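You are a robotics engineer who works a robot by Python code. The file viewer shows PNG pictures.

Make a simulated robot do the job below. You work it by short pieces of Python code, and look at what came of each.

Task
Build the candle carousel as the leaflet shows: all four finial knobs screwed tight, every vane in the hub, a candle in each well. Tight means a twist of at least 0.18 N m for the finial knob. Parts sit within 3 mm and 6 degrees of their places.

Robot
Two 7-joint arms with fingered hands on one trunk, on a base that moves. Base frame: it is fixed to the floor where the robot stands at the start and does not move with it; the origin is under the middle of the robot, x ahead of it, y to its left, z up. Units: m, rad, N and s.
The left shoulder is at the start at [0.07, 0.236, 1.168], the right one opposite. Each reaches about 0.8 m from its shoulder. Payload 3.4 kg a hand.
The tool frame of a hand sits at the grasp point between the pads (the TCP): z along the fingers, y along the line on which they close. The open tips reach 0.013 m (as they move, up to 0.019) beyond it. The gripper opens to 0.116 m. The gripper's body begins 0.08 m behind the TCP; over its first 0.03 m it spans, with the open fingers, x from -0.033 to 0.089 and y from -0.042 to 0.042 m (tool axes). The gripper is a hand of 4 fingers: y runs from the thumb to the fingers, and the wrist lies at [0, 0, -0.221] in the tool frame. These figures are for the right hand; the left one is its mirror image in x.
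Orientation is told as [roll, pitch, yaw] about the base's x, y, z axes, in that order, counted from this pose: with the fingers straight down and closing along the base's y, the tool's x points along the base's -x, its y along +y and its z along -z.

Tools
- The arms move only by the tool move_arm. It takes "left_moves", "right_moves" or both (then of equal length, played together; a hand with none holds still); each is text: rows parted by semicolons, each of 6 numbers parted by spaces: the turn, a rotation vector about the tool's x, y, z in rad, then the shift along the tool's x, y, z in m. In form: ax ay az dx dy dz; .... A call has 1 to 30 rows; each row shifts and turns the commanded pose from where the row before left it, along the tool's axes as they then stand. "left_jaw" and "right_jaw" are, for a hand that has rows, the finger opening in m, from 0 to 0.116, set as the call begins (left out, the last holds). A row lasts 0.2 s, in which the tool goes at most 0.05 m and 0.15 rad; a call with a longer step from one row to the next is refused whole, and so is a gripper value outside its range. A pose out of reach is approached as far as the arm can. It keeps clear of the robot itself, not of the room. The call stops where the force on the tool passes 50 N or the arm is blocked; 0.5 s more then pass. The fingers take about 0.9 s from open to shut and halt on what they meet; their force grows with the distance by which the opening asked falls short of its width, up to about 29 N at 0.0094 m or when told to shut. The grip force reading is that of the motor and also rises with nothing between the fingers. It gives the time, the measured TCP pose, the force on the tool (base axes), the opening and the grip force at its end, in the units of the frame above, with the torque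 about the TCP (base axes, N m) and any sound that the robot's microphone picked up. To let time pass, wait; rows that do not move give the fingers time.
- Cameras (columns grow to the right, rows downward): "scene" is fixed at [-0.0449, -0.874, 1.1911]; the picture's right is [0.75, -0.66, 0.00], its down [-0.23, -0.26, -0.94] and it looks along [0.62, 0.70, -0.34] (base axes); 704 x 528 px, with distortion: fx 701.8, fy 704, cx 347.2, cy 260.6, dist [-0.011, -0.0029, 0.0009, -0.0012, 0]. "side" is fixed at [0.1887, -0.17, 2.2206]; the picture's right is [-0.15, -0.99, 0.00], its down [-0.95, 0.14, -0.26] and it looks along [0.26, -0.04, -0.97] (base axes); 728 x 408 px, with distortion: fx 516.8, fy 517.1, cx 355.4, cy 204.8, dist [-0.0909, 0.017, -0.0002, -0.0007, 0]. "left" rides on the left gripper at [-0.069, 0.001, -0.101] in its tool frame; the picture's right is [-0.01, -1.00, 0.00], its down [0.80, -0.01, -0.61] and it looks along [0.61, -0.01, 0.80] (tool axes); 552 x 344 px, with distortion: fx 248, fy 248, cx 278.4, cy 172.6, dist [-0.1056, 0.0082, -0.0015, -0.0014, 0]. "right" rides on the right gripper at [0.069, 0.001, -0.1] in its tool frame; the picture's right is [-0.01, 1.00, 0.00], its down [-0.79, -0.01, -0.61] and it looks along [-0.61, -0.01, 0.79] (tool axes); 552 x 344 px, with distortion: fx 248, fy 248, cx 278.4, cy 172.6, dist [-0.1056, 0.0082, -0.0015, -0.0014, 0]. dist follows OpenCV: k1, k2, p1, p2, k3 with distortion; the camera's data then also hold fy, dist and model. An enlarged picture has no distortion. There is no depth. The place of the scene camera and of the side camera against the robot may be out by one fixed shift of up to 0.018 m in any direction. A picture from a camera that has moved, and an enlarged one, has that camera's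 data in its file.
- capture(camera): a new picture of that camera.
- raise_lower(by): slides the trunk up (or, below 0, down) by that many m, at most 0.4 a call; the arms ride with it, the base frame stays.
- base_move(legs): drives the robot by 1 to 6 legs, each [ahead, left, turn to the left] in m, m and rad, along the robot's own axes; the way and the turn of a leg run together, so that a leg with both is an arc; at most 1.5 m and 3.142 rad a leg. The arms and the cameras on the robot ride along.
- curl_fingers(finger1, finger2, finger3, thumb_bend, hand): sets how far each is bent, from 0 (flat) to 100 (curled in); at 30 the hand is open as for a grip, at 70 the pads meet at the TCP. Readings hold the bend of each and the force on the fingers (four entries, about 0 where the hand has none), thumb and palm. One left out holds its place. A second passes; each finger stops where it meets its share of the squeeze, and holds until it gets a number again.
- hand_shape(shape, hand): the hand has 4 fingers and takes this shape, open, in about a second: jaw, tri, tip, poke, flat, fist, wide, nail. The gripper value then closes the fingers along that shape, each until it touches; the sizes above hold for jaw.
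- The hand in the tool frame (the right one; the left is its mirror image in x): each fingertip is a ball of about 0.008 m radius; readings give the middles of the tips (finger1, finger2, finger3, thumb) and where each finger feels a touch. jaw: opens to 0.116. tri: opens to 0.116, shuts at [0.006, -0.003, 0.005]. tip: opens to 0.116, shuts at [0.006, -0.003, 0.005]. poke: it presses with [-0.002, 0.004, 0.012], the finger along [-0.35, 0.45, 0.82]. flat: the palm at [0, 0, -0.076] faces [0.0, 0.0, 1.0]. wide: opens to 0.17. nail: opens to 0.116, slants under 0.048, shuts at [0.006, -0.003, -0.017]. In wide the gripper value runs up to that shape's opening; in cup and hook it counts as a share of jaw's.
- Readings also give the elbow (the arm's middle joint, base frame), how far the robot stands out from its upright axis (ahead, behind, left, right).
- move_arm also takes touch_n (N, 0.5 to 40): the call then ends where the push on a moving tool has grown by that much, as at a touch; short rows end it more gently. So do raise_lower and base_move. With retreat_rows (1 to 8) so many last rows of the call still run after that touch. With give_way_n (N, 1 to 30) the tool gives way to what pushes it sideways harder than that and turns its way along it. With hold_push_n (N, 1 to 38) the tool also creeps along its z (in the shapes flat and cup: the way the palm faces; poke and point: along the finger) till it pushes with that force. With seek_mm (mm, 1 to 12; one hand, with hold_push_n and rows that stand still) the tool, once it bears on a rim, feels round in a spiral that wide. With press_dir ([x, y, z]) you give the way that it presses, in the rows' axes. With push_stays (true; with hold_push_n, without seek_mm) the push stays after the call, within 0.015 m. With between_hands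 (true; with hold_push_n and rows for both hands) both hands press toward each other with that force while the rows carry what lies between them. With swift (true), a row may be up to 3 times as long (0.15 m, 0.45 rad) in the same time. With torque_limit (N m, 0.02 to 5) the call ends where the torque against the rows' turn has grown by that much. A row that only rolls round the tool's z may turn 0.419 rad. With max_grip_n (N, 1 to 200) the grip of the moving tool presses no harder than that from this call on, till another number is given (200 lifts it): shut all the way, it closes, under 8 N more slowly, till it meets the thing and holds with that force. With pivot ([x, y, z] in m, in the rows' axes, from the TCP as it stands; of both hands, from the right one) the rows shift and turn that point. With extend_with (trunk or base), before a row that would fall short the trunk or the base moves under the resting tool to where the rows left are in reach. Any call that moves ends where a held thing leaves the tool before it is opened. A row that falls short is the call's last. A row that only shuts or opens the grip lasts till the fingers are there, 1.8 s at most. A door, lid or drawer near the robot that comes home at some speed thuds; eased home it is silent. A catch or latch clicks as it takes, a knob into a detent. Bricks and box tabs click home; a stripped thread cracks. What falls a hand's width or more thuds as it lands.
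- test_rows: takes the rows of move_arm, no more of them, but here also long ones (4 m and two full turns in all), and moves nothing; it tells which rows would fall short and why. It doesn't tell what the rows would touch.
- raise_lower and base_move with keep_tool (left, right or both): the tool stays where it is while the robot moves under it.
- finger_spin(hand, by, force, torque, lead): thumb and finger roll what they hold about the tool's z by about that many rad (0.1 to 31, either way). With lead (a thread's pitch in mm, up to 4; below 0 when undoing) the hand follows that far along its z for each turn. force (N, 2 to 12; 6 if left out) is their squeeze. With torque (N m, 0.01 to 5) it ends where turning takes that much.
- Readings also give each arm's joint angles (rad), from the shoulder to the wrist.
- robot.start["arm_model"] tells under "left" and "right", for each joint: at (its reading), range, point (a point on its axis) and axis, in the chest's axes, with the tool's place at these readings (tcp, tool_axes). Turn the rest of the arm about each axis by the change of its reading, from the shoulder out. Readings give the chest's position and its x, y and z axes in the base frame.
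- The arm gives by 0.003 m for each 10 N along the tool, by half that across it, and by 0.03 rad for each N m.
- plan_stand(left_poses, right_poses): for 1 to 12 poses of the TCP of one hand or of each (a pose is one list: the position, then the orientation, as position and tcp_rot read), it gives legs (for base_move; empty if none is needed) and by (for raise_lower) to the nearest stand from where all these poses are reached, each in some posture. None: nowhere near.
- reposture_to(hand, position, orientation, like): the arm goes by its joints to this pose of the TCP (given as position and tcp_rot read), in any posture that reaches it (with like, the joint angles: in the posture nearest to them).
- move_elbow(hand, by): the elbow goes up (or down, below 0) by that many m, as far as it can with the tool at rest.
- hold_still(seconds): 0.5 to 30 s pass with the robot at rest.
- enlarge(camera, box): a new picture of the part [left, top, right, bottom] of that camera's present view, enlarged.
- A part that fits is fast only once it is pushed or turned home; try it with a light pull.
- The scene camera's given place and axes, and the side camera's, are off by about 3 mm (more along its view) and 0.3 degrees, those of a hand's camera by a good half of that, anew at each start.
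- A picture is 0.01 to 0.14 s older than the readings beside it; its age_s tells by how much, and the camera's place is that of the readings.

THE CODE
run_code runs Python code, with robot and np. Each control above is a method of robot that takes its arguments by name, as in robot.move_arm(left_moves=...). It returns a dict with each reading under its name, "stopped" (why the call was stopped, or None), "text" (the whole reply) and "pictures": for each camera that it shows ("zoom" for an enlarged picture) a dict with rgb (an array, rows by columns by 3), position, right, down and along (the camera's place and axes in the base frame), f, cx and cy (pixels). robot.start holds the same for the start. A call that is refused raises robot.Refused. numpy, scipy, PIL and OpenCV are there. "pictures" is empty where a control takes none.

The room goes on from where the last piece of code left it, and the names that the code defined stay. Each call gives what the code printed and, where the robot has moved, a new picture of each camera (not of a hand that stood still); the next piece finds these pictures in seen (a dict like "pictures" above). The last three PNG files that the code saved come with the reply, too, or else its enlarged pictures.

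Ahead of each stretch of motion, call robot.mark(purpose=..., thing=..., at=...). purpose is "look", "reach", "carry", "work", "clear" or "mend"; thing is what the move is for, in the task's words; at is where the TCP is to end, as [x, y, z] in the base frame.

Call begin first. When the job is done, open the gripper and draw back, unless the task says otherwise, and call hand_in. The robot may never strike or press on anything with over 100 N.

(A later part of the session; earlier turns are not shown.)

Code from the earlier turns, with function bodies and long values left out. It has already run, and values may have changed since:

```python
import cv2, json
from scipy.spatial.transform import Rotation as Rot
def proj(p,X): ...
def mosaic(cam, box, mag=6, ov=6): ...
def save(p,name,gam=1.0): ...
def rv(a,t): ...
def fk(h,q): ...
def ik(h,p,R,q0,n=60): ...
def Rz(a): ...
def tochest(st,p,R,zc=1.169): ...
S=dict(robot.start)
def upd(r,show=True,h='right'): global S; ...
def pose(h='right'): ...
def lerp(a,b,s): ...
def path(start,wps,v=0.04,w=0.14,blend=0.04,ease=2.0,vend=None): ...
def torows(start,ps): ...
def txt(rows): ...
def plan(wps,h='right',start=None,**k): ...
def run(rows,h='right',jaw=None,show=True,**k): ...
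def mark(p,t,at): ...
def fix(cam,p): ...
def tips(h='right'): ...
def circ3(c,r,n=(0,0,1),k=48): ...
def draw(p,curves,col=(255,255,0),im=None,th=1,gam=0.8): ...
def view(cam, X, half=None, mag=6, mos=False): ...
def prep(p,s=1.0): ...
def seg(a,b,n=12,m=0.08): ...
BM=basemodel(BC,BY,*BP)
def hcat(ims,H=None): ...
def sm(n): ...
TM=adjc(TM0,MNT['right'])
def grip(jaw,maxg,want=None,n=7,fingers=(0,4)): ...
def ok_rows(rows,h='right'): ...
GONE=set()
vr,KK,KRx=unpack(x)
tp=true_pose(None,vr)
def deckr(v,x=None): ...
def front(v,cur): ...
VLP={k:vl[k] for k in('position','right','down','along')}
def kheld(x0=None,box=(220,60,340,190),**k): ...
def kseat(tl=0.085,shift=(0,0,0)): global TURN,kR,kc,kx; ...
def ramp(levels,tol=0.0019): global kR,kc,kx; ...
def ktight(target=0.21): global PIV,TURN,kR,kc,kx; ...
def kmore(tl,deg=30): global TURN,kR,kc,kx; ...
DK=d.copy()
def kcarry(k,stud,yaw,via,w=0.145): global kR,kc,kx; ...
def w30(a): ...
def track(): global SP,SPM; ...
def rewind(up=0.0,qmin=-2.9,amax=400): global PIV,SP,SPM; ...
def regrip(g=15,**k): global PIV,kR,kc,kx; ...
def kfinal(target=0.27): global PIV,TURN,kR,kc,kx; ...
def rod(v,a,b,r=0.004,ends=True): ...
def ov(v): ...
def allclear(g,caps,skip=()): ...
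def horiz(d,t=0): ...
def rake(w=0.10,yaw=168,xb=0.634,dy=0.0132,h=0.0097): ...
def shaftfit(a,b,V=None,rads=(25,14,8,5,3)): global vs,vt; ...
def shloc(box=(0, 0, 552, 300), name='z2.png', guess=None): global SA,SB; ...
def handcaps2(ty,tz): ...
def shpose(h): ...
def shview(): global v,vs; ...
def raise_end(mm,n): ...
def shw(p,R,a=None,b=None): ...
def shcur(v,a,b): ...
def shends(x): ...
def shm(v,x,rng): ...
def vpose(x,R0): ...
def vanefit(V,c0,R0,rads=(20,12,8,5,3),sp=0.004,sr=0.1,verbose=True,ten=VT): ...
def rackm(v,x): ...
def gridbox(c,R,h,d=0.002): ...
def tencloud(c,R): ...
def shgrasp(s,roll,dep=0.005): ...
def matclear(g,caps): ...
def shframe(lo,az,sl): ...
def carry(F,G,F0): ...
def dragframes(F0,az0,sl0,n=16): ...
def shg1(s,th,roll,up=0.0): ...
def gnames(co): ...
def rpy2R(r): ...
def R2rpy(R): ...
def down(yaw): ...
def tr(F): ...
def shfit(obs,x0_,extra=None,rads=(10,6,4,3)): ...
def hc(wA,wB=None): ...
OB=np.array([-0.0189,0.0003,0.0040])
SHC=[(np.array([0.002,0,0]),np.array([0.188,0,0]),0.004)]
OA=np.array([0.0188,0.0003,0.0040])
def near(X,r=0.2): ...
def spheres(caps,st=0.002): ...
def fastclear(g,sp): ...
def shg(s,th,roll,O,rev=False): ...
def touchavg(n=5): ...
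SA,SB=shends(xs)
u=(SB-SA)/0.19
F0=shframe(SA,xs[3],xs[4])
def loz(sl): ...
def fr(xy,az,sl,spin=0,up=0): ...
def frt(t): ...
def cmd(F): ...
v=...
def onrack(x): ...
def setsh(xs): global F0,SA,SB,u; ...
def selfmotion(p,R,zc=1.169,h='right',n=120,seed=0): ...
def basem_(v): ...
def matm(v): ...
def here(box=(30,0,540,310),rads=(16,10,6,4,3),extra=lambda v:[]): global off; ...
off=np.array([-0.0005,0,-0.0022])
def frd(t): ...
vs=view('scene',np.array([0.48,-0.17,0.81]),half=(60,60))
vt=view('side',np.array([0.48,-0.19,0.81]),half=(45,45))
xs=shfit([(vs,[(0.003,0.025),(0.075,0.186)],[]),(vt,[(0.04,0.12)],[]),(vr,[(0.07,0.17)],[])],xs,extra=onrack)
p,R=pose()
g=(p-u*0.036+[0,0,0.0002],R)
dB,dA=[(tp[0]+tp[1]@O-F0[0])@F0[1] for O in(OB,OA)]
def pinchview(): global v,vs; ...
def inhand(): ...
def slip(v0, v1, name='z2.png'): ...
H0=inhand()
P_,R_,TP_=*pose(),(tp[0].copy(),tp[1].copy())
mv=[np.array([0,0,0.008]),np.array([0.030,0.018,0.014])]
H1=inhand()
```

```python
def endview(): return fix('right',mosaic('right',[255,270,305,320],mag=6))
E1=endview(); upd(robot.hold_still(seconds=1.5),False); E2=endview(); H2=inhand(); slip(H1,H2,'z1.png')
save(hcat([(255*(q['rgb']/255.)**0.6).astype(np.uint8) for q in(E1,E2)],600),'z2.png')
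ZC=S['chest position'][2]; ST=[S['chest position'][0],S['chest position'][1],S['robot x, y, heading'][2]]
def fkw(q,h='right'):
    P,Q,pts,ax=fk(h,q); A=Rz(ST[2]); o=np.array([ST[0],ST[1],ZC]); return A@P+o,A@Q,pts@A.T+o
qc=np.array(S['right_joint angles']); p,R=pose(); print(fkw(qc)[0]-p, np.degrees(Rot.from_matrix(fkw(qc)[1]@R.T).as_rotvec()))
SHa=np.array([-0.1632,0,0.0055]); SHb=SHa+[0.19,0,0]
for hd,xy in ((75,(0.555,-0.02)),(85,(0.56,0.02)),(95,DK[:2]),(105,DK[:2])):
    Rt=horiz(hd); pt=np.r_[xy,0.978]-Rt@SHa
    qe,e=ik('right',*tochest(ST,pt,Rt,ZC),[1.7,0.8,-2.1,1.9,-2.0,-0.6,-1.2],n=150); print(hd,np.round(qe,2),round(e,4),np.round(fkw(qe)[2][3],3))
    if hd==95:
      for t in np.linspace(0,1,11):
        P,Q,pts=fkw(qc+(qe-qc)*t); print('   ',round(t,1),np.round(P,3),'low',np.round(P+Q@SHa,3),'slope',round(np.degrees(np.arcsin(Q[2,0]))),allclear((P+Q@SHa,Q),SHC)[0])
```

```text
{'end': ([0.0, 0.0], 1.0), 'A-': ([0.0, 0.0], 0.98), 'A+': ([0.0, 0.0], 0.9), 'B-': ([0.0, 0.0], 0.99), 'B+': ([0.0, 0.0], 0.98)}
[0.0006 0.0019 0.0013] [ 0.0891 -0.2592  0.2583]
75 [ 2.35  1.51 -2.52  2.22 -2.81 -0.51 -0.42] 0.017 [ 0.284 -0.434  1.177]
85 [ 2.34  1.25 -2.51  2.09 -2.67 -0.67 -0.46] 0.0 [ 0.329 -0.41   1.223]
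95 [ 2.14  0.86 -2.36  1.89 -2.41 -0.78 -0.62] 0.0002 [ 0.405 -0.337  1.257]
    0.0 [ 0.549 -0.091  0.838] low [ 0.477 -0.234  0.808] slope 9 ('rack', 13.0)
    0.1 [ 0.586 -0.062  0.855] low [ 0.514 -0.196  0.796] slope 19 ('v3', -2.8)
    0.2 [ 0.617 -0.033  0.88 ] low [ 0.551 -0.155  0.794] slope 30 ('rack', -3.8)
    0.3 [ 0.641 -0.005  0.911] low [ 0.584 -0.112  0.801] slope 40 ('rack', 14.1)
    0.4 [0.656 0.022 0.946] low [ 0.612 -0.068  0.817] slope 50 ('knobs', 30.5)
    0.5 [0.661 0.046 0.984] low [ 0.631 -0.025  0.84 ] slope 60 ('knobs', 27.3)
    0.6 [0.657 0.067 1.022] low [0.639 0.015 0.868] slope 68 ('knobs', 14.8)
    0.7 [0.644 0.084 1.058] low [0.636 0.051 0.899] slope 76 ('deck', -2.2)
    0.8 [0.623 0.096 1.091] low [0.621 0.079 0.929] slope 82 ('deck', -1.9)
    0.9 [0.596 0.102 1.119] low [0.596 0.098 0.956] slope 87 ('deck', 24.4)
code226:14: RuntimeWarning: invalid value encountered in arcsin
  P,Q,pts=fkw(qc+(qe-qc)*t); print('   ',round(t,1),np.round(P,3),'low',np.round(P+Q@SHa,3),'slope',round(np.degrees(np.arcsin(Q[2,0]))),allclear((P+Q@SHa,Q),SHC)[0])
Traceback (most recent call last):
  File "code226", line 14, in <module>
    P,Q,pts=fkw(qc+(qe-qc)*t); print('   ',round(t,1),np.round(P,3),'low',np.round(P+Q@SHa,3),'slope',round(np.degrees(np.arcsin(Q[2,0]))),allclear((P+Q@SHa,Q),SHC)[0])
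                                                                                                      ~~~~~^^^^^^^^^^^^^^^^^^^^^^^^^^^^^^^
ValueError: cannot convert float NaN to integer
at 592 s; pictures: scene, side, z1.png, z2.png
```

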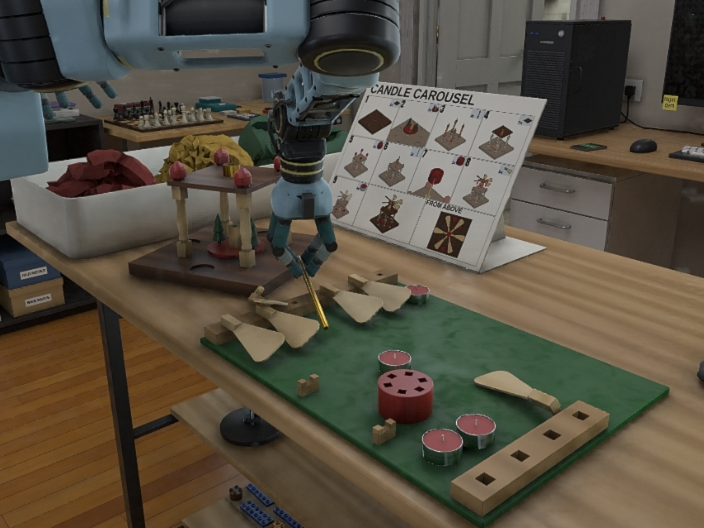

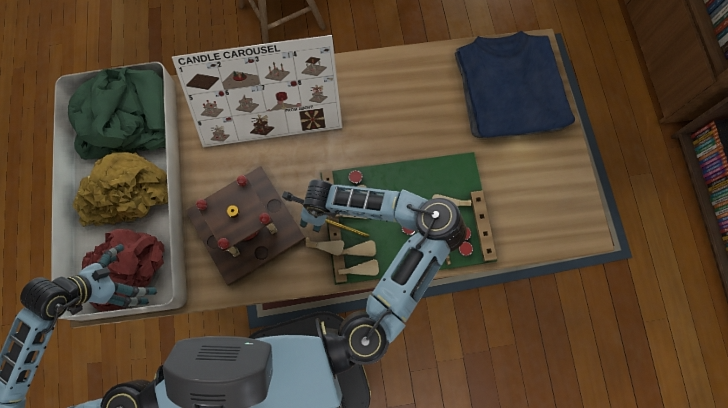

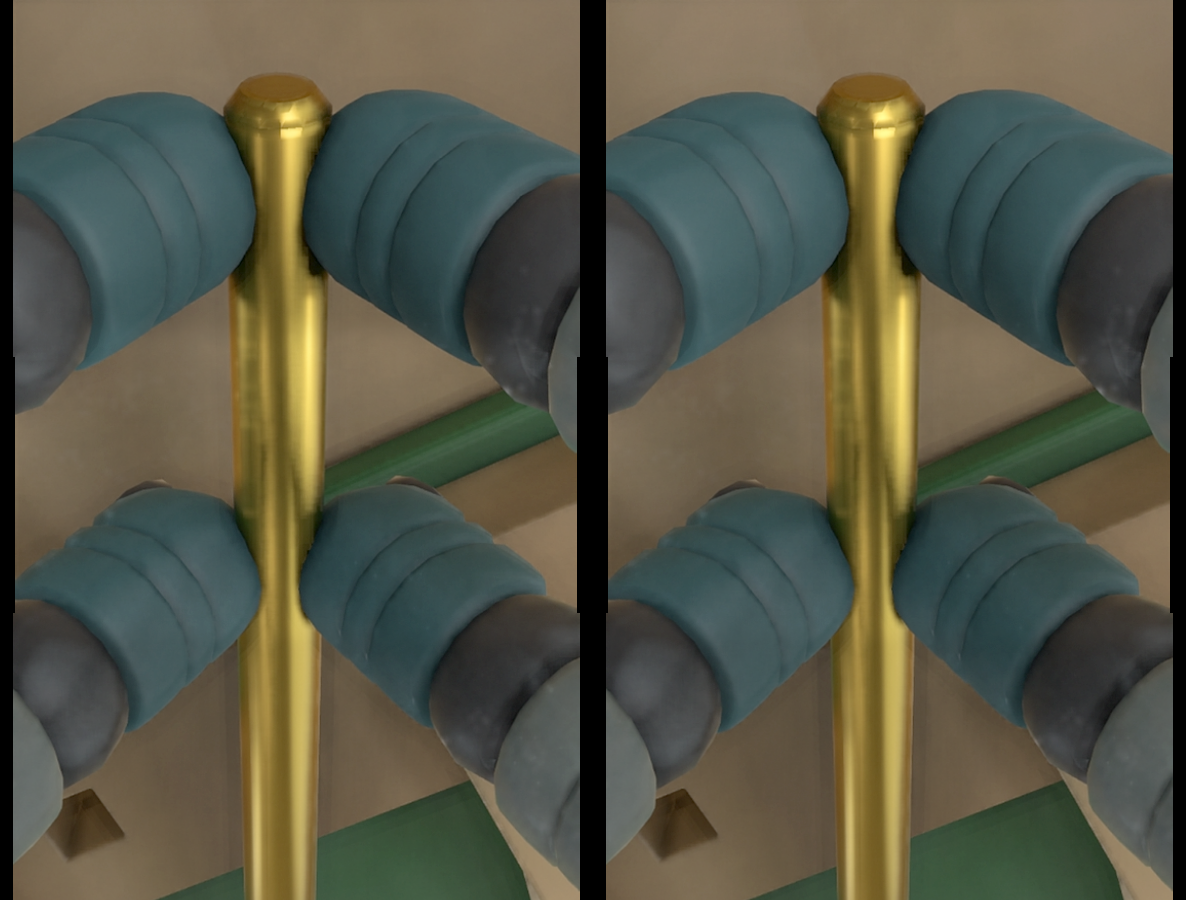

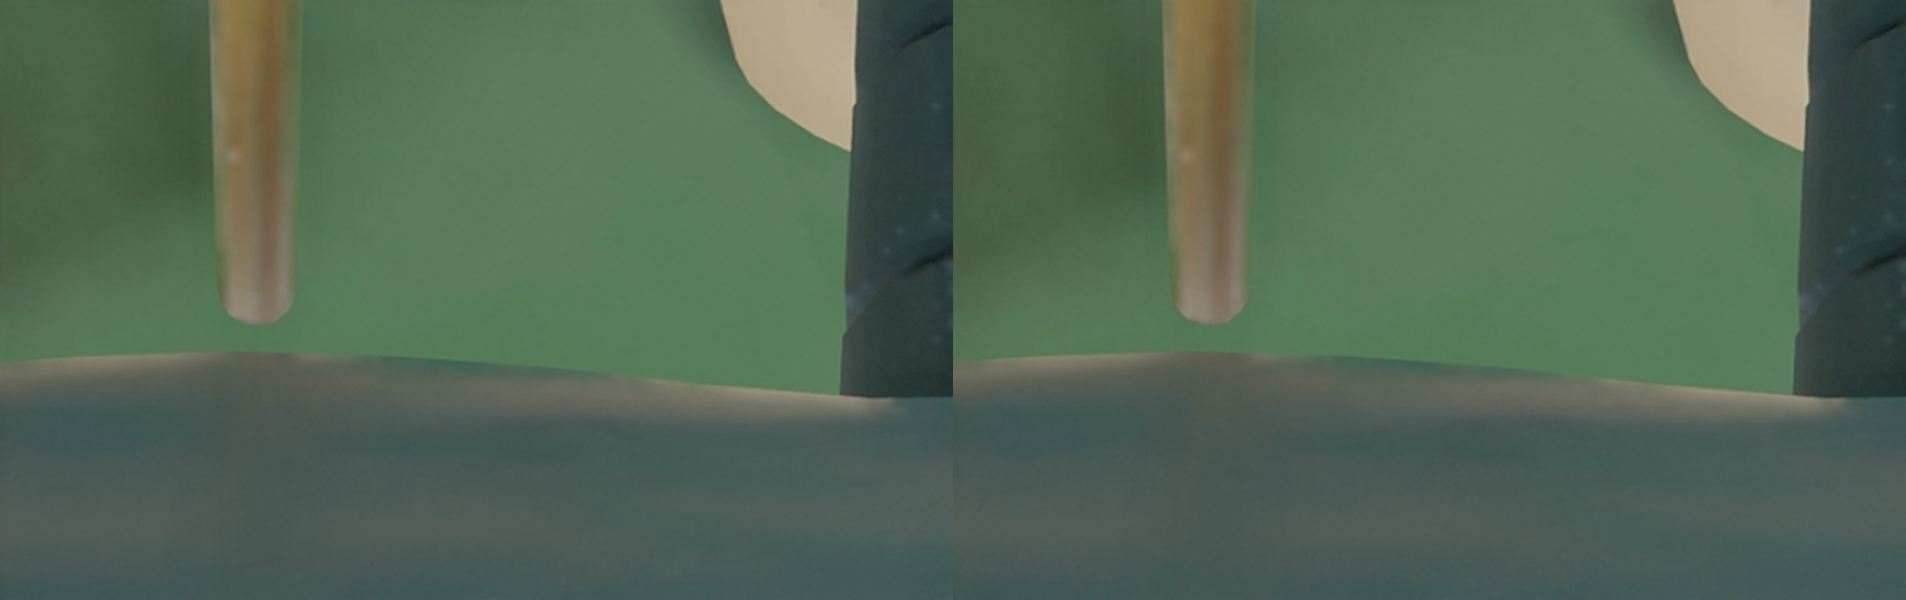

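```python
def endtool(v):
    # lower end of the shaft in the tool frame, from the hand camera (x taken as known)
    q=dict(v); q.update(TM); im=v['rgb'].astype(np.float32); m=cv2.GaussianBlur(im[...,0]-im[...,1],(0,0),1.2)
    return q,m
def simik(ps,q,zc):
    out=[]
    for P,Q in ps:
        q,e=ik('right',*tochest(ST,P,Q,zc),q,n=40); out.append(np.r_[q,e])
    return np.array(out)
def handfor(lo,az,sl,spin=0):
    f=shframe(lo,np.radians(az),np.radians(sl)); Q=f[1]@rv([1,0,0],np.radians(spin)); return np.array(lo)-Q@SHa,Q
lo0=p+R@SHa; print(lo0)
for dz_ in (0.10,0.13):
    zc=ZC+dz_; q=qc.copy()
    for z in np.linspace(ZC,zc,8): q,e=ik('right',*tochest(ST,p,R,z),q)
    print(dz_,np.round(q,2))
    for azf,lo1 in ((50,[0.495,-0.19,0.815]),(40,[0.495,-0.20,0.815]),(55,[0.50,-0.18,0.825])):
        ps=[handfor(lo0+(np.array(lo1)-lo0)*t,63.2+(azf-63.2)*min(1,t*1.6),8.4+81.6*t) for t in np.linspace(0,1,21)[1:]]
        e_=ps[-1]; hv=(np.r_[DK[:2],0.978]-horiz(100)@SHa,horiz(100))
        ps+=path(e_,[(e_[0]+[0.03,0.03,0.165],e_[1],0.05),hv,(hv[0]-[0,0,0.16],hv[1],0.0)],v=0.025,blend=0)
        o=simik(ps,q,zc); print(azf,'max err',o[:,7].max().round(4)); print(np.round(o[[5,10,15,19,26,32,-8,-1],:7],2))
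```

```text
[ 0.4761 -0.2359  0.8069]
0.1 [ 1.51  0.87 -2.2   1.83 -1.84  0.79 -1.46]
50 max err 0.0807
[[ 1.56  1.32 -2.19  2.09 -1.95  0.46 -1.52]
 [ 1.54  1.64 -2.25  2.19 -1.39  0.1  -2.26]
 [ 1.97  2.22 -2.52  2.26 -0.93  0.46 -2.95]
 [ 2.21  2.52 -2.52  2.15 -0.94  0.84 -2.95]
 [ 2.23  2.52 -2.42  2.35 -0.81  0.71 -2.95]
 [ 2.29  1.86 -2.52  2.36 -0.5   0.5  -2.95]
 [ 0.59  0.69 -0.69  1.69 -0.8   0.99 -2.94]
 [ 0.14 -0.01  0.04  1.4  -1.63  1.61 -2.95]]
40 max err 0.007
[[ 1.55  1.33 -2.18  2.09 -2.03  0.47 -1.39]
 [ 1.61  1.67 -2.34  2.22 -2.76  0.12 -0.82]
 [ 1.54  1.85 -2.48  2.18 -2.15 -0.44 -1.63]
 [ 1.3   1.68 -2.52  2.01 -2.1  -1.06 -1.72]
 [ 1.26  2.11 -2.01  2.44 -2.28 -0.58 -1.38]
 [ 1.17  1.67 -1.67  2.3  -2.6  -0.5  -0.92]
 [ 1.54  0.87 -1.97  1.69 -2.81 -0.84 -0.57]
 [ 1.19  0.65 -1.97  1.29 -2.79 -1.02 -0.82]]
55 max err 0.0788
[[ 1.57  1.31 -2.19  2.1  -1.9   0.47 -1.59]
 [ 1.58  1.63 -2.27  2.18 -1.11  0.16 -2.55]
 [ 2.    2.19 -2.52  2.25 -0.92  0.52 -2.95]
 [ 2.27  2.52 -2.52  2.12 -0.94  0.94 -2.95]
 [ 2.33  2.52 -2.46  2.3  -0.81  0.81 -2.95]
 [ 2.31  1.81 -2.52  2.34 -0.47  0.52 -2.95]
 [ 0.6   0.69 -0.7   1.69 -0.79  0.99 -2.95]
 [ 0.14 -0.03  0.06  1.39 -1.64  1.62 -2.95]]
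0.13 [ 1.44  0.82 -2.21  1.75 -1.86  0.73 -1.45]
50 max err 0.0002
[[ 1.48  1.25 -2.2   2.02 -2.03  0.38 -1.46]
 [ 1.63  1.54 -2.45  2.11 -2.27 -0.04 -1.38]
 [ 1.5   1.66 -2.52  2.02 -2.31 -0.59 -1.48]
 [ 1.24  1.49 -2.52  1.81 -2.17 -1.17 -1.61]
 [ 1.33  1.98 -2.08  2.27 -2.55 -0.68 -1.14]
 [ 1.34  1.51 -1.88  2.14 -2.73 -0.62 -0.84]
 [ 1.47  0.84 -1.96  1.64 -2.81 -0.87 -0.62]
 [ 1.12  0.59 -1.96  1.17 -2.79 -1.08 -0.85]]
40 max err 0.1255
[[ 1.46  1.27 -2.17  2.01 -2.12  0.39 -1.32]
 [-0.76  1.43 -0.01  2.14 -2.81  0.1  -0.85]
 [-1.09  1.05  0.25  2.09 -2.81 -0.32 -1.14]
 [-1.04  0.94  0.13  1.9  -2.81 -0.77 -1.25]
 [-1.1   0.88  0.45  2.29 -2.81 -0.42 -1.1 ]
 [-1.    1.47  0.44  2.24 -2.71 -0.51 -0.91]
 [-1.1   2.52  0.47  1.8  -2.18 -0.99 -1.01]
 [-1.1   2.52  0.31  1.92 -2.11 -0.85 -1.22]]
55 max err 0.1121
[[ 1.49  1.25 -2.2   2.02 -1.98  0.39 -1.53]
 [ 0.34  1.54 -1.11  2.1  -0.74  0.1  -2.95]
 [-0.48  0.11  0.57  2.02 -1.57  1.3  -2.95]
 [-0.42 -0.16  0.74  1.87 -1.42  1.66 -2.95]
 [-0.23 -0.09  0.8   2.23 -1.46  1.57 -2.7 ]
 [-0.02 -0.03  0.41  2.11 -1.57  1.6  -2.63]
 [ 0.3  -0.06  0.06  1.63 -1.62  1.66 -2.78]
 [ 0.09  0.16 -0.17  1.34 -1.42  1.45 -2.95]]
at 592 s; pictures: none, as the robot has not moved
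```

```python
c=fix('left',robot.capture(camera='left')['pictures']['left']); c.update(VLP)
print(VLP)
im=None
for dz_,col in ((0,(255,255,0)),(0.12,(0,255,255))):
    q=dict(c); q['position']=c['position']+[0,0,dz_]
    cur=deckr(q)+[circ3(np.r_[DK[:2],0.843],0.009),circ3(np.r_[DK[:2],1.03],0.029),circ3(np.r_[DK[:2],1.035],0.124),seg(np.r_[DK[:2],0.843],np.r_[DK[:2],1.03],8,0)]+BM
    im=draw(q,front(q,cur),col=col,im=im)
save(cv2.resize(im,None,fx=2.5,fy=2.5,interpolation=cv2.INTER_CUBIC),'z1.png')
```

```text
{'position': array([0.3583, 0.4305, 1.0921]), 'right': array([ 0.8331,  0.5531, -0.0014]), 'down': array([ 0.2112, -0.3157,  0.9251]), 'along': array([ 0.5112, -0.771 , -0.3798])}
at 592 s; pictures: z1.png
```

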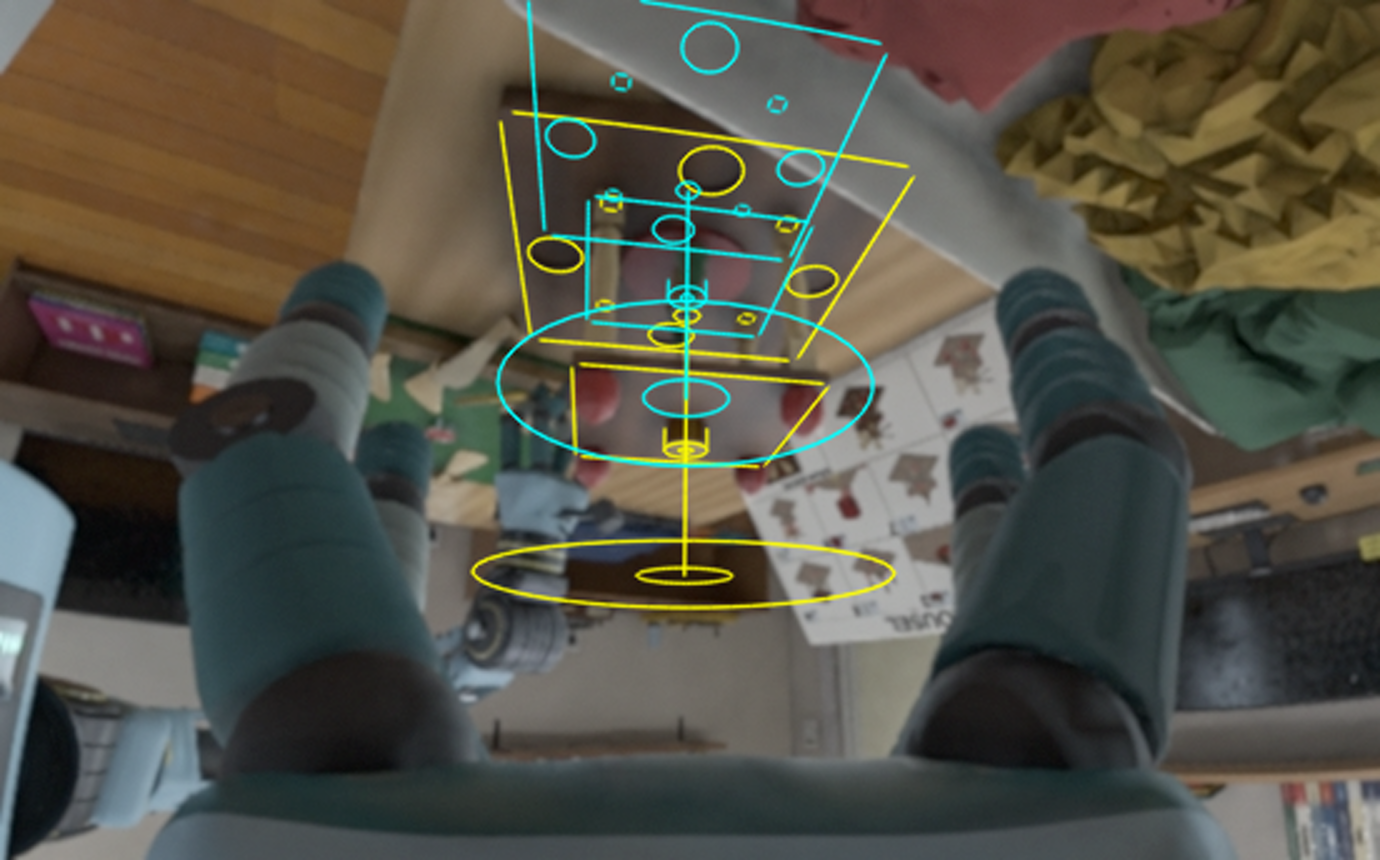

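```python
mark('carry','shaft',pose()[0])
upd(robot.raise_lower(by=0.12,keep_tool='both')); tips(); print(S['right_joint angles'],S['right_elbow'],S['chest position'],S['left_position'],S['left_tcp_rot'])
H3=inhand(); slip(H1,H3,'z1.png'); E3=endview()
save(hcat([(255*(q['rgb']/255.)**0.6).astype(np.uint8)[:,:400] for q in(E1,E3)],600),'z2.png')
```

```text
t 594.0 stop: None | p [0.5492, -0.0909, 0.8345] rpy [  -0.3    8.4 -116.8] F [-0.3, 0.4, -0.5] M [0.03, -0.01, 0.01] w 0.0033 g 9.8
tips tool [[0.0189, 0.0099, 0.0036], [-0.0188, 0.0104, 0.0039], [-0.0195, -0.0091, 0.0042], [0.0188, -0.0088, 0.0046]] forces [8.5, 8.3, 8.3, 0.0, 9.0, 0.1]
[1.44, 0.843, -2.182, 1.775, -1.864, 0.757, -1.461] [0.4227, -0.3337, 1.248] [0.1012, 0.0507, 1.2907] [0.419, 0.338, 1.0402] [-0.001, 0.527, 2.145]
{'end': ([0.0, -0.15], 1.0), 'A-': ([0.23, -0.15], 0.97), 'A+': ([0.0, 0.0], 0.84), 'B-': ([0.0, 0.0], 0.98), 'B+': ([0.0, 0.0], 0.96)}
at 594 s; pictures: scene, side, z1.png, z2.png
```

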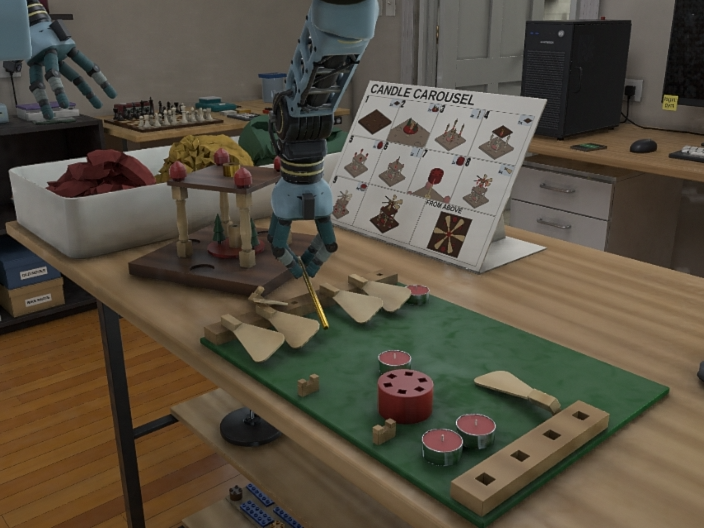

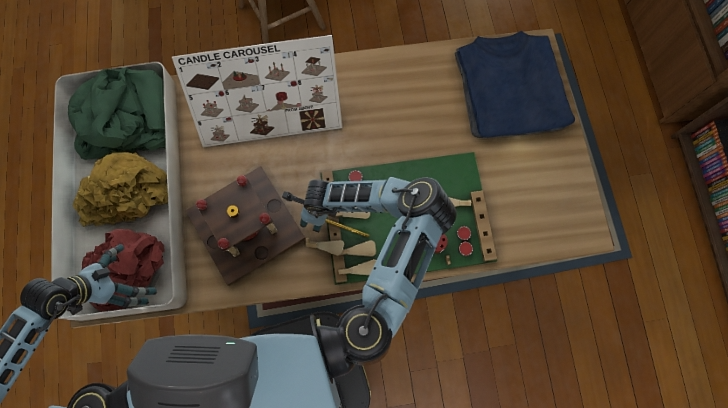

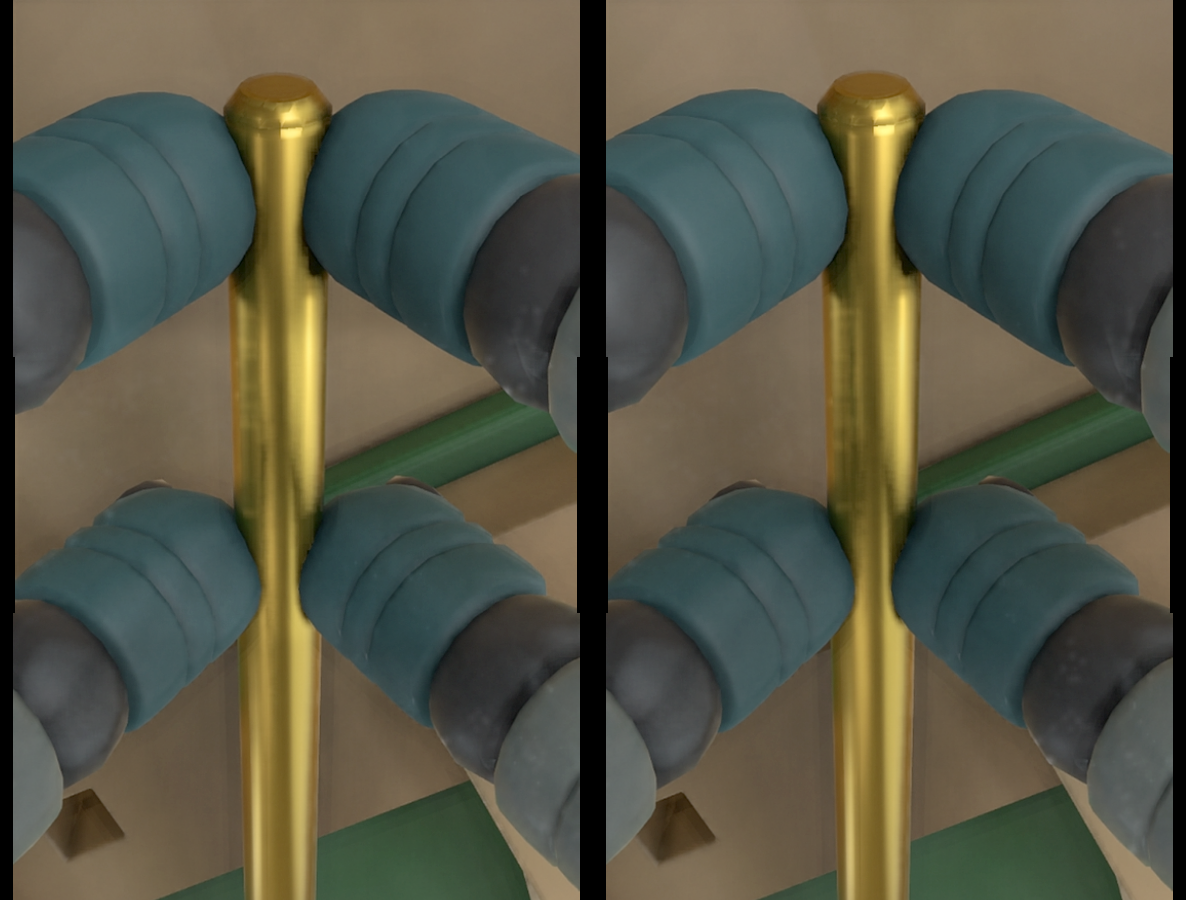

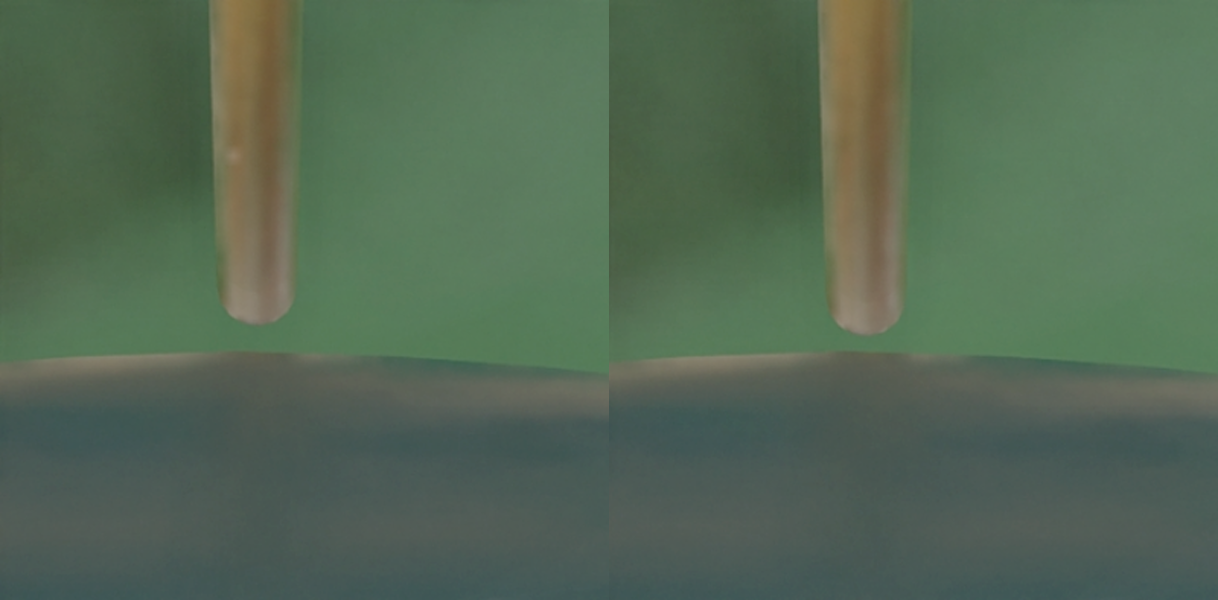

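```python
ZC=S['chest position'][2]; ST=[S['chest position'][0],S['chest position'][1],S['robot x, y, heading'][2]]
p,R=pose(); qc=np.array(S['right_joint angles']); lo0=p+R@SHa; lo1=np.array([0.497,-0.195,0.818])
def erect(t,azf=49): return handfor(lo0+(lo1-lo0)*t,63.2+(azf-63.2)*min(1,t*2.2),8.4+81.6*t)
ps=[erect(0.38*s) for s in sm(12)]
print(np.round(simik(ps+[erect(t) for t in np.linspace(0.4,1,13)],qc,ZC)[[5,11,14,17,20,24]],2))
print([allclear((q[0]+q[1]@SHa+off,q[1]),SHC)[0] for q in ps[::3]+[erect(0.7),erect(1)]])
rows=torows((p,R),ps)
if ok_rows(rows):
    mark('carry','shaft',ps[-1][0]); run(rows); tips(); print(S['right_joint angles'],S['right_elbow'])
    H4=inhand(); slip(H3,H4,'z1.png'); E4=endview()
    save(hcat([(255*(q['rgb']/255.)**0.6).astype(np.uint8)[:,:400] for q in(E3,E4)],500),'z2.png')
```

```text
[[ 1.47  1.11 -2.16  1.94 -1.98  0.55 -1.42  0.  ]
 [ 1.44  1.38 -2.14  2.08 -2.14  0.3  -1.36  0.  ]
 [ 1.36  1.53 -2.11  2.13 -2.36  0.1  -1.22  0.  ]
 [ 1.67  1.68 -2.51  2.12 -2.43 -0.19 -1.28  0.  ]
 [ 1.55  1.72 -2.52  2.05 -2.38 -0.55 -1.41  0.  ]
 [ 1.29  1.55 -2.52  1.85 -2.21 -1.13 -1.58  0.  ]]
[('rack', 9.5), ('v3', 18.6), ('v1', 22.3), ('v1', 24.5), ('v1', 32.3), ('rack', 36.9)]
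t 596.8 stop: None | p [0.5605, -0.1254, 0.9187] rpy [   0.1   39.4 -128.7] F [-0.1, 0.0, -1.0] M [0.07, -0.03, -0.01] w 0.0035 g 10.3
   >> right joints allow a turn about the tool's z of: [4.538, -1.92]
tips tool [[0.0189, 0.0099, 0.0036], [-0.0188, 0.0104, 0.0039], [-0.0195, -0.0091, 0.0042], [0.0193, -0.0089, 0.0038]] forces [8.8, 8.6, 8.4, 0.0, 9.2, 0.0]
[1.422, 1.396, -2.115, 2.089, -2.149, 0.319, -1.356] [0.3114, -0.4255, 1.2657]
{'end': ([0.07, 0.07], 0.99), 'A-': ([-1.0, -1.53], 0.88), 'A+': ([0.77, -1.3], 0.72), 'B-': ([-0.65, -0.83], 0.83), 'B+': ([0.09, -2.3], 0.89)}
at 597 s; pictures: scene, right, side, z1.png, z2.png
```

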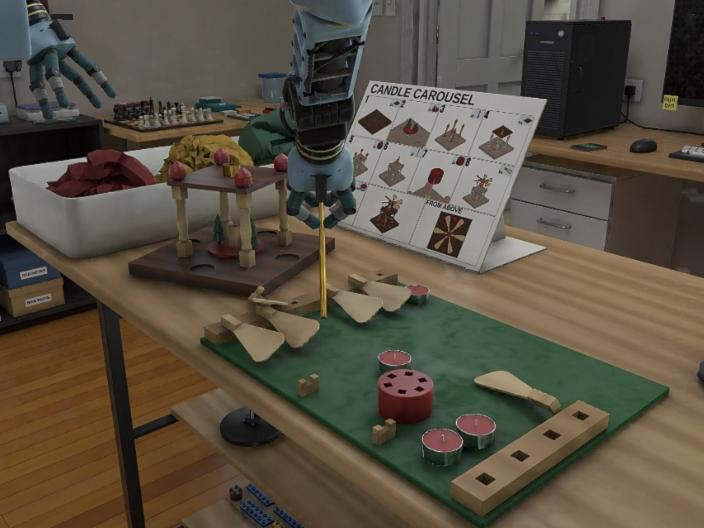

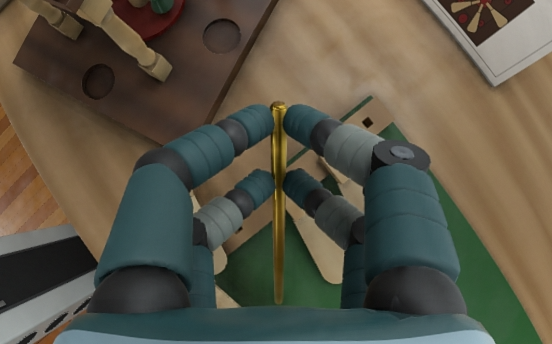

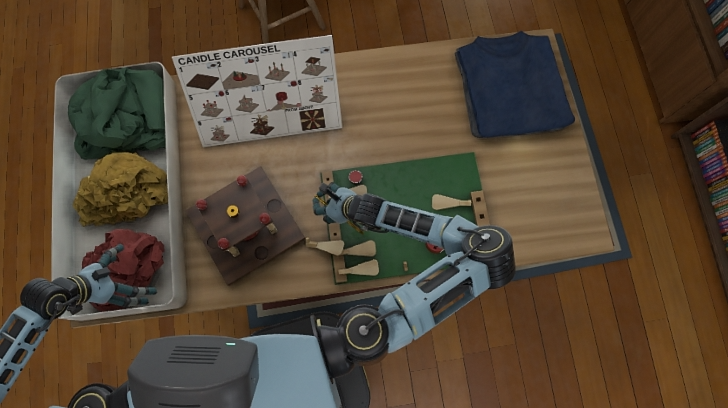

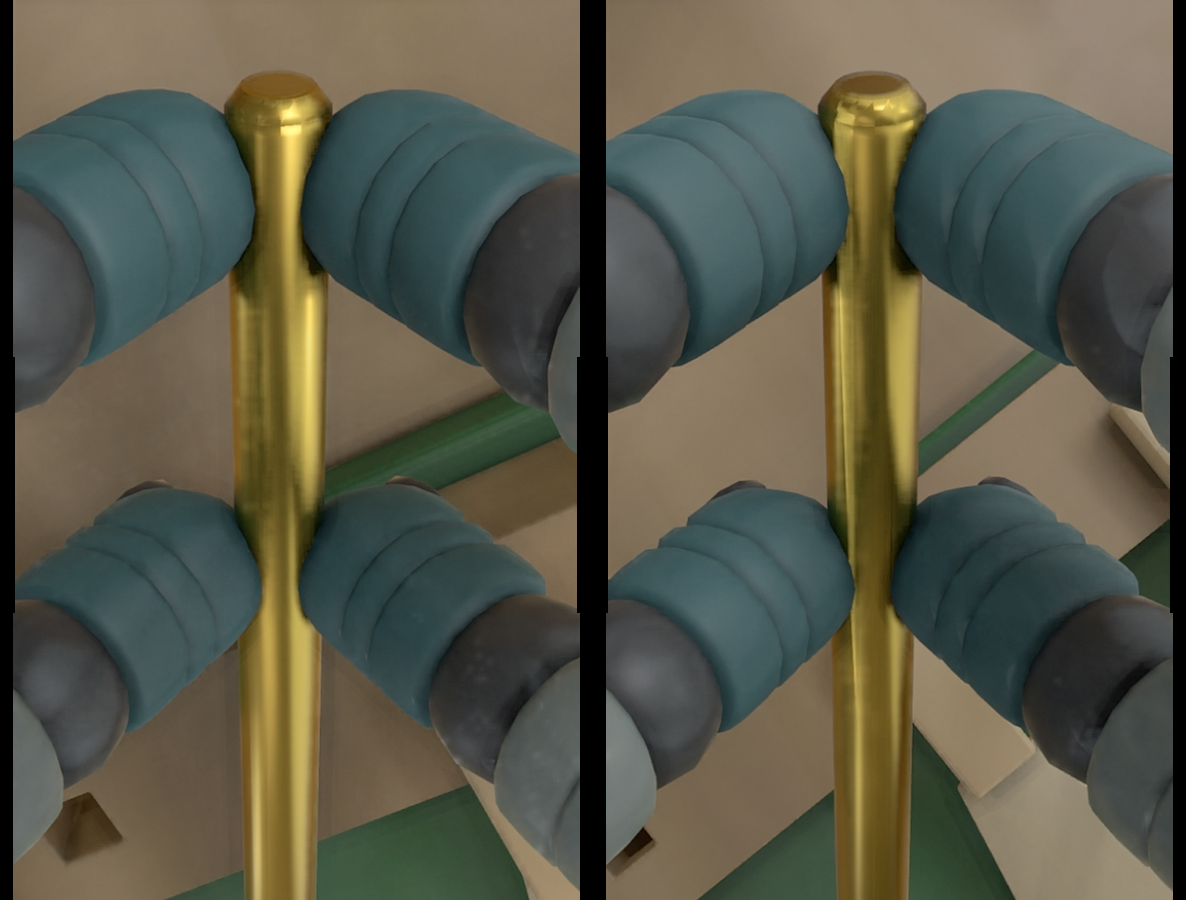

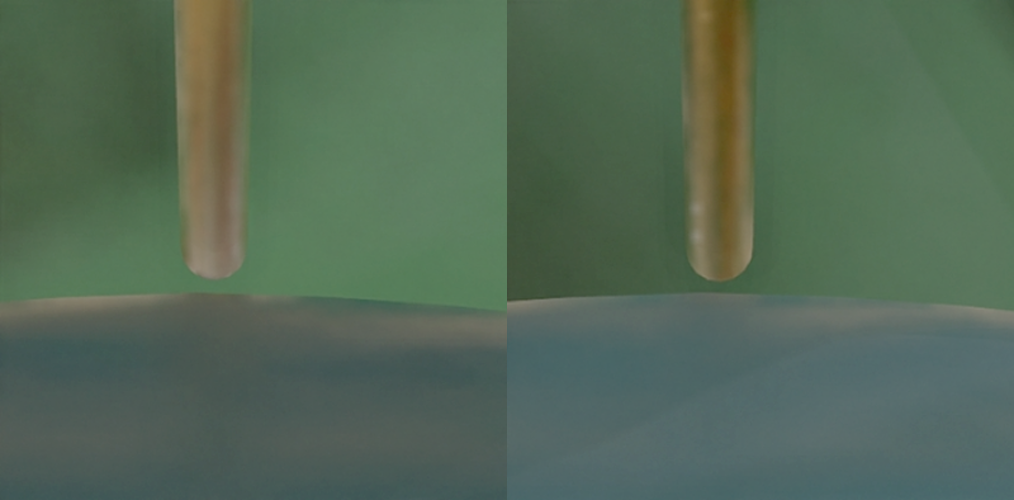

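```python
p,R=pose(); qc=np.array(S['right_joint angles']); e38=erect(0.38); az38=63.2+(49-63.2)*0.38*2.2
def erect2(t,azf): return handfor(lo0+(lo1-lo0)*t,az38+(azf-az38)*min(1,(t-0.38)/0.12),8.4+81.6*t)
for azf in (46,48,50,52,54):
    ps=[erect2(0.38+0.62*s,azf) for s in sm(18)]; o=simik(ps,qc,ZC); print(azf,np.round(o[[6,8,10,17],4:7],2).tolist(),o[:,7].max().round(4))
    ps=[erect2(0.38+0.62*s,azf) for s in np.linspace(0,1,11)[1:]]
    for hd in (85,100):
        e_=ps[-1]; hv=(np.r_[DK[:2],0.978]-horiz(hd)@SHa,horiz(hd))
        ps2=path(e_,[(e_[0]+[0.03,0.07,0.165],lerp(e_,hv,0.25)[1],0.05),hv,(hv[0]-[0,0,0.16],hv[1],0.0)],v=0.04,blend=0,ease=0)
        print('   ',hd,len(ps+ps2),robot.test_rows(right_moves=txt(torows(e38,ps+ps2)))['text'][:200].split('\n')[0])
```

```text
46 [[-1.41, -0.07, -2.22], [-2.15, -0.28, -1.56], [-2.24, -0.53, -1.53], [-2.14, -1.13, -1.65]] 0.0039
    85 25 right hand would fall short: row 12, 13, 14, 15 (row 12: joint 1, 5 at its end (1 is at the shoulder); short by 0.037 m and 0.035 rad; another posture of the arm reaches the last pose; with extend_wit
    100 25 right hand would fall short: row 12, 13, 14, 15 (row 12: joint 1, 5 at its end (1 is at the shoulder); short by 0.037 m and 0.052 rad; another posture of the arm reaches the last pose; with extend_wit
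48 [[-2.0, -0.06, -1.65], [-2.29, -0.29, -1.43], [-2.32, -0.54, -1.46], [-2.19, -1.13, -1.6]] 0.0007
    85 25 right hand would fall short: row 12, 13, 14, 15 (row 12: joint 1, 5 at its end (1 is at the shoulder); short by 0.037 m and 0.035 rad; another posture of the arm reaches the last pose; with extend_wit
    100 25 right hand would fall short: row 12, 13, 14, 15 (row 12: joint 1, 5 at its end (1 is at the shoulder); short by 0.037 m and 0.052 rad; another posture of the arm reaches the last pose; with extend_wit
50 [[-2.37, -0.08, -1.29], [-2.34, -0.32, -1.37], [-2.33, -0.58, -1.43], [-2.23, -1.13, -1.56]] 0.0002
    85 25 every row is in reach
    100 25 every row is in reach
52 [[-0.73, 0.07, -2.95], [-0.82, 0.19, -2.95], [-0.92, 0.44, -2.95], [-0.96, 0.92, -2.95]] 0.0893
    85 25 right hand would fall short: row 8, 9, 10, 25 (row 8: joint 7 at its end (1 is at the shoulder); short by 0.009 m and 0.07 rad; another posture of the arm reaches the last pose; with extend_with the r
    100 25 right hand would fall short: row 8, 9, 10, 24, 25 (row 8: joint 7 at its end (1 is at the shoulder); short by 0.009 m and 0.07 rad; another posture of the arm reaches the last pose; with extend_with t
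54 [[-0.75, 0.11, -2.95], [-0.83, 0.24, -2.95], [-0.93, 0.49, -2.95], [-0.96, 0.97, -2.95]] 0.0889
    85 25 right hand would fall short: row 8, 9, 10, 25 (row 8: joint 7 at its end (1 is at the shoulder); short by 0.01 m and 0.07 rad; another posture of the arm reaches the last pose; with extend_with the ro
    100 25 right hand would fall short: row 8, 9, 10, 24, 25 (row 8: joint 7 at its end (1 is at the shoulder); short by 0.01 m and 0.07 rad; another posture of the arm reaches the last pose; with extend_with th
at 597 s; pictures: scene, side
```

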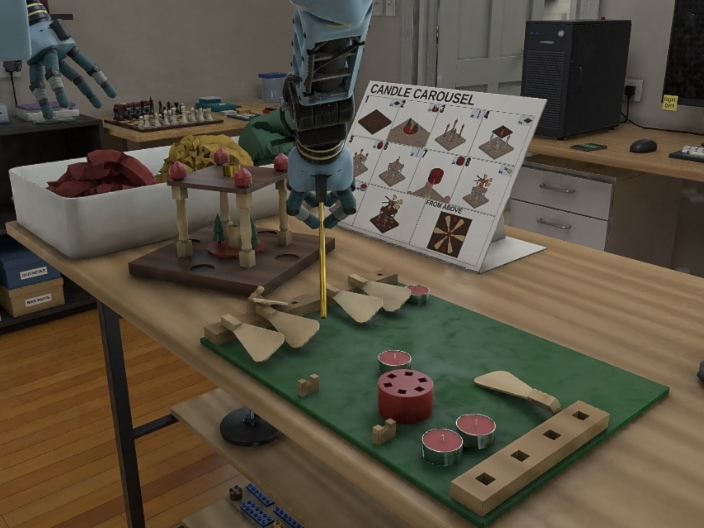

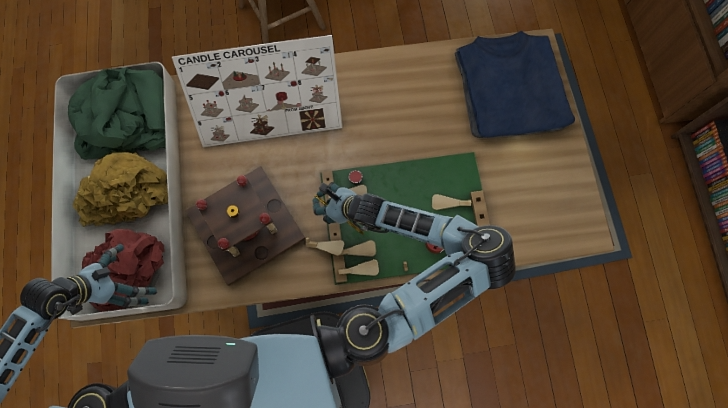

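```python
from scipy.optimize import brentq, minimize_scalar
def sep(n,bias=0.0):
    q,_=ik('right',*tochest(ST,*e38,ZC),qc); az=az38; out=[]; qs=[]; q5=q[4]
    for s in sm(n):
        t=0.38+0.62*s; lo=lo0+(lo1-lo0)*t; sl=8.4+81.6*t
        def f(a):
            qq,_=ik('right',*tochest(ST,*handfor(lo,a,sl),ZC),q); return (qq[4]-q5)**2+0.3*(qq[0]-q[0])**2+0.3*(qq[2]-q[2])**2+(0.02*(a-az))**2
        az=minimize_scalar(f,bounds=(az-2.5,az+2.5),method='bounded').x
        q,_=ik('right',*tochest(ST,*handfor(lo,az,sl),ZC),q); qs.append(np.r_[az,q]); out.append(handfor(lo,az+bias*min(1,s*4),sl))
    return out,np.array(qs)
ps,qs=sep(16); print(np.round(qs,2))
for bias in (-1,-0.5,0,0.5,1):
    ps,_=sep(16,bias); e_=ps[-1]; hv=(np.r_[DK[:2],0.978]-horiz(100)@SHa,horiz(100))
    ps2=path(e_,[(e_[0]+[0.04,0.08,0.165],lerp(e_,hv,0.25)[1],0.05),hv,(hv[0]-[0,0,0.16],hv[1],0.0)],v=0.045,blend=0,ease=0)
    print(bias,len(ps+ps2),robot.test_rows(right_moves=txt(torows(e38,ps+ps2)))['text'][:160].split('\n')[0])
```

```text
[[51.33  1.42  1.39 -2.12  2.08 -2.14  0.3  -1.37]
 [51.38  1.41  1.42 -2.13  2.09 -2.14  0.27 -1.38]
 [51.26  1.41  1.45 -2.13  2.1  -2.14  0.22 -1.41]
 [50.91  1.4   1.49 -2.14  2.11 -2.14  0.15 -1.44]
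 [50.26  1.39  1.54 -2.16  2.12 -2.14  0.06 -1.47]
 [49.34  1.37  1.59 -2.18  2.13 -2.16 -0.05 -1.48]
 [48.09  1.36  1.64 -2.21  2.13 -2.15 -0.17 -1.52]
 [46.98  1.34  1.67 -2.24  2.12 -2.15 -0.3  -1.55]
 [45.98  1.32  1.69 -2.28  2.1  -2.15 -0.45 -1.58]
 [45.22  1.3   1.69 -2.33  2.07 -2.15 -0.59 -1.6 ]
 [44.79  1.29  1.67 -2.37  2.04 -2.15 -0.73 -1.62]
 [44.69  1.27  1.65 -2.41  1.99 -2.15 -0.86 -1.64]
 [44.87  1.25  1.61 -2.44  1.95 -2.14 -0.97 -1.65]
 [45.22  1.24  1.58 -2.46  1.92 -2.14 -1.06 -1.65]
 [45.55  1.23  1.56 -2.47  1.89 -2.14 -1.11 -1.65]
 [45.79  1.23  1.55 -2.47  1.88 -2.14 -1.13 -1.65]]
-1 29 right hand would fall short: row 18, 19, 20 (row 18: joint 1, 5 at its end (1 is at the shoulder); short by 0.041 m and 0.052 rad; another posture of the arm re
-0.5 29 every row is in reach
0 29 every row is in reach
0.5 29 every row is in reach
1 29 right hand would fall short: row 26, 27, 28, 29 (row 26: joint 1, 2 at its end (1 is at the shoulder); short by 0.025 m and 0.035 rad; another posture of the ar
at 597 s; pictures: scene, side
```

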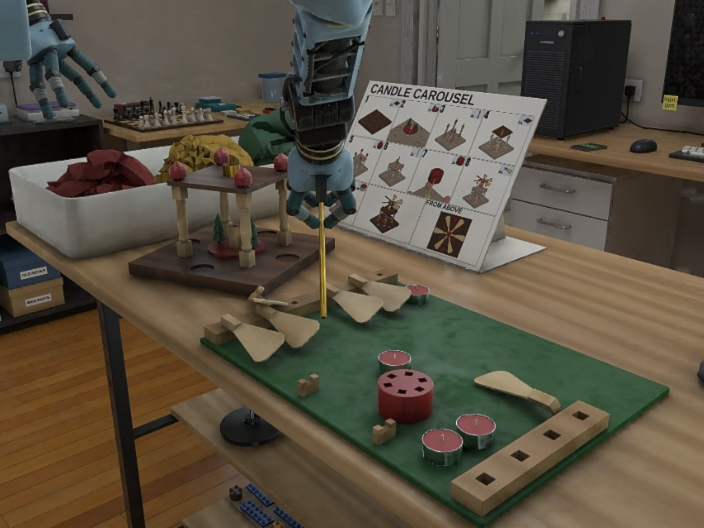

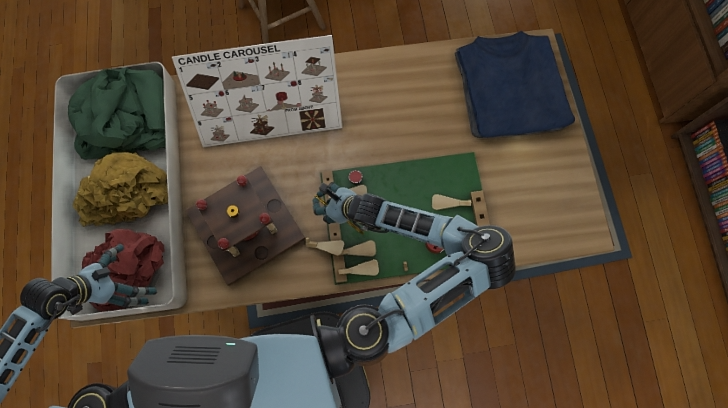

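```python
ps,qs=sep(16,0.0); rows=torows(e38,ps)
mark('carry','shaft',ps[-1][0]); run(rows); tips(); print(S['right_joint angles'],S['right_elbow'],S.get('right_touch'))
H5=inhand(); slip(H4,H5,'z1.png'); E5=endview()
save(hcat([(255*(q['rgb']/255.)**0.6).astype(np.uint8)[:,:400] for q in(E4,E5)],500),'z2.png')
```

```text
t 601.2 stop: None | p [0.4928, -0.1994, 0.9824] rpy [ 61.8  89.8 -72.5] F [-0.3, -0.6, -0.6] M [0.01, -0.01, -0.03] w 0.0045 g 9.8
   >> right joints allow a turn about the tool's z of: [4.538, -1.222]
tips tool [[0.0189, 0.0099, 0.0036], [-0.0193, 0.0088, 0.0036], [-0.0195, -0.0091, 0.0042], [0.0193, -0.0089, 0.0038]] forces [7.6, 9.1, 9.2, 0.0, 7.8, 0.0]
[1.136, 1.56, -2.384, 1.892, -2.14, -1.122, -1.66] [0.256, -0.4424, 1.262] [[0.0188, 0.0036, 0.0042], [-0.0192, 0.0042, 0.0057], [-0.0202, -0.0038, 0.0049], [0.0195, -0.0029, 0.0051]]
{'end': ([0.44, 1.83], 0.91), 'A-': ([0.23, -1.84], 0.67), 'A+': ([1.38, -1.3], 0.65), 'B-': ([-0.28, -2.3], 0.6), 'B+': ([-0.18, -1.93], 0.89)}
at 601 s; pictures: scene, right, side, z1.png, z2.png
```

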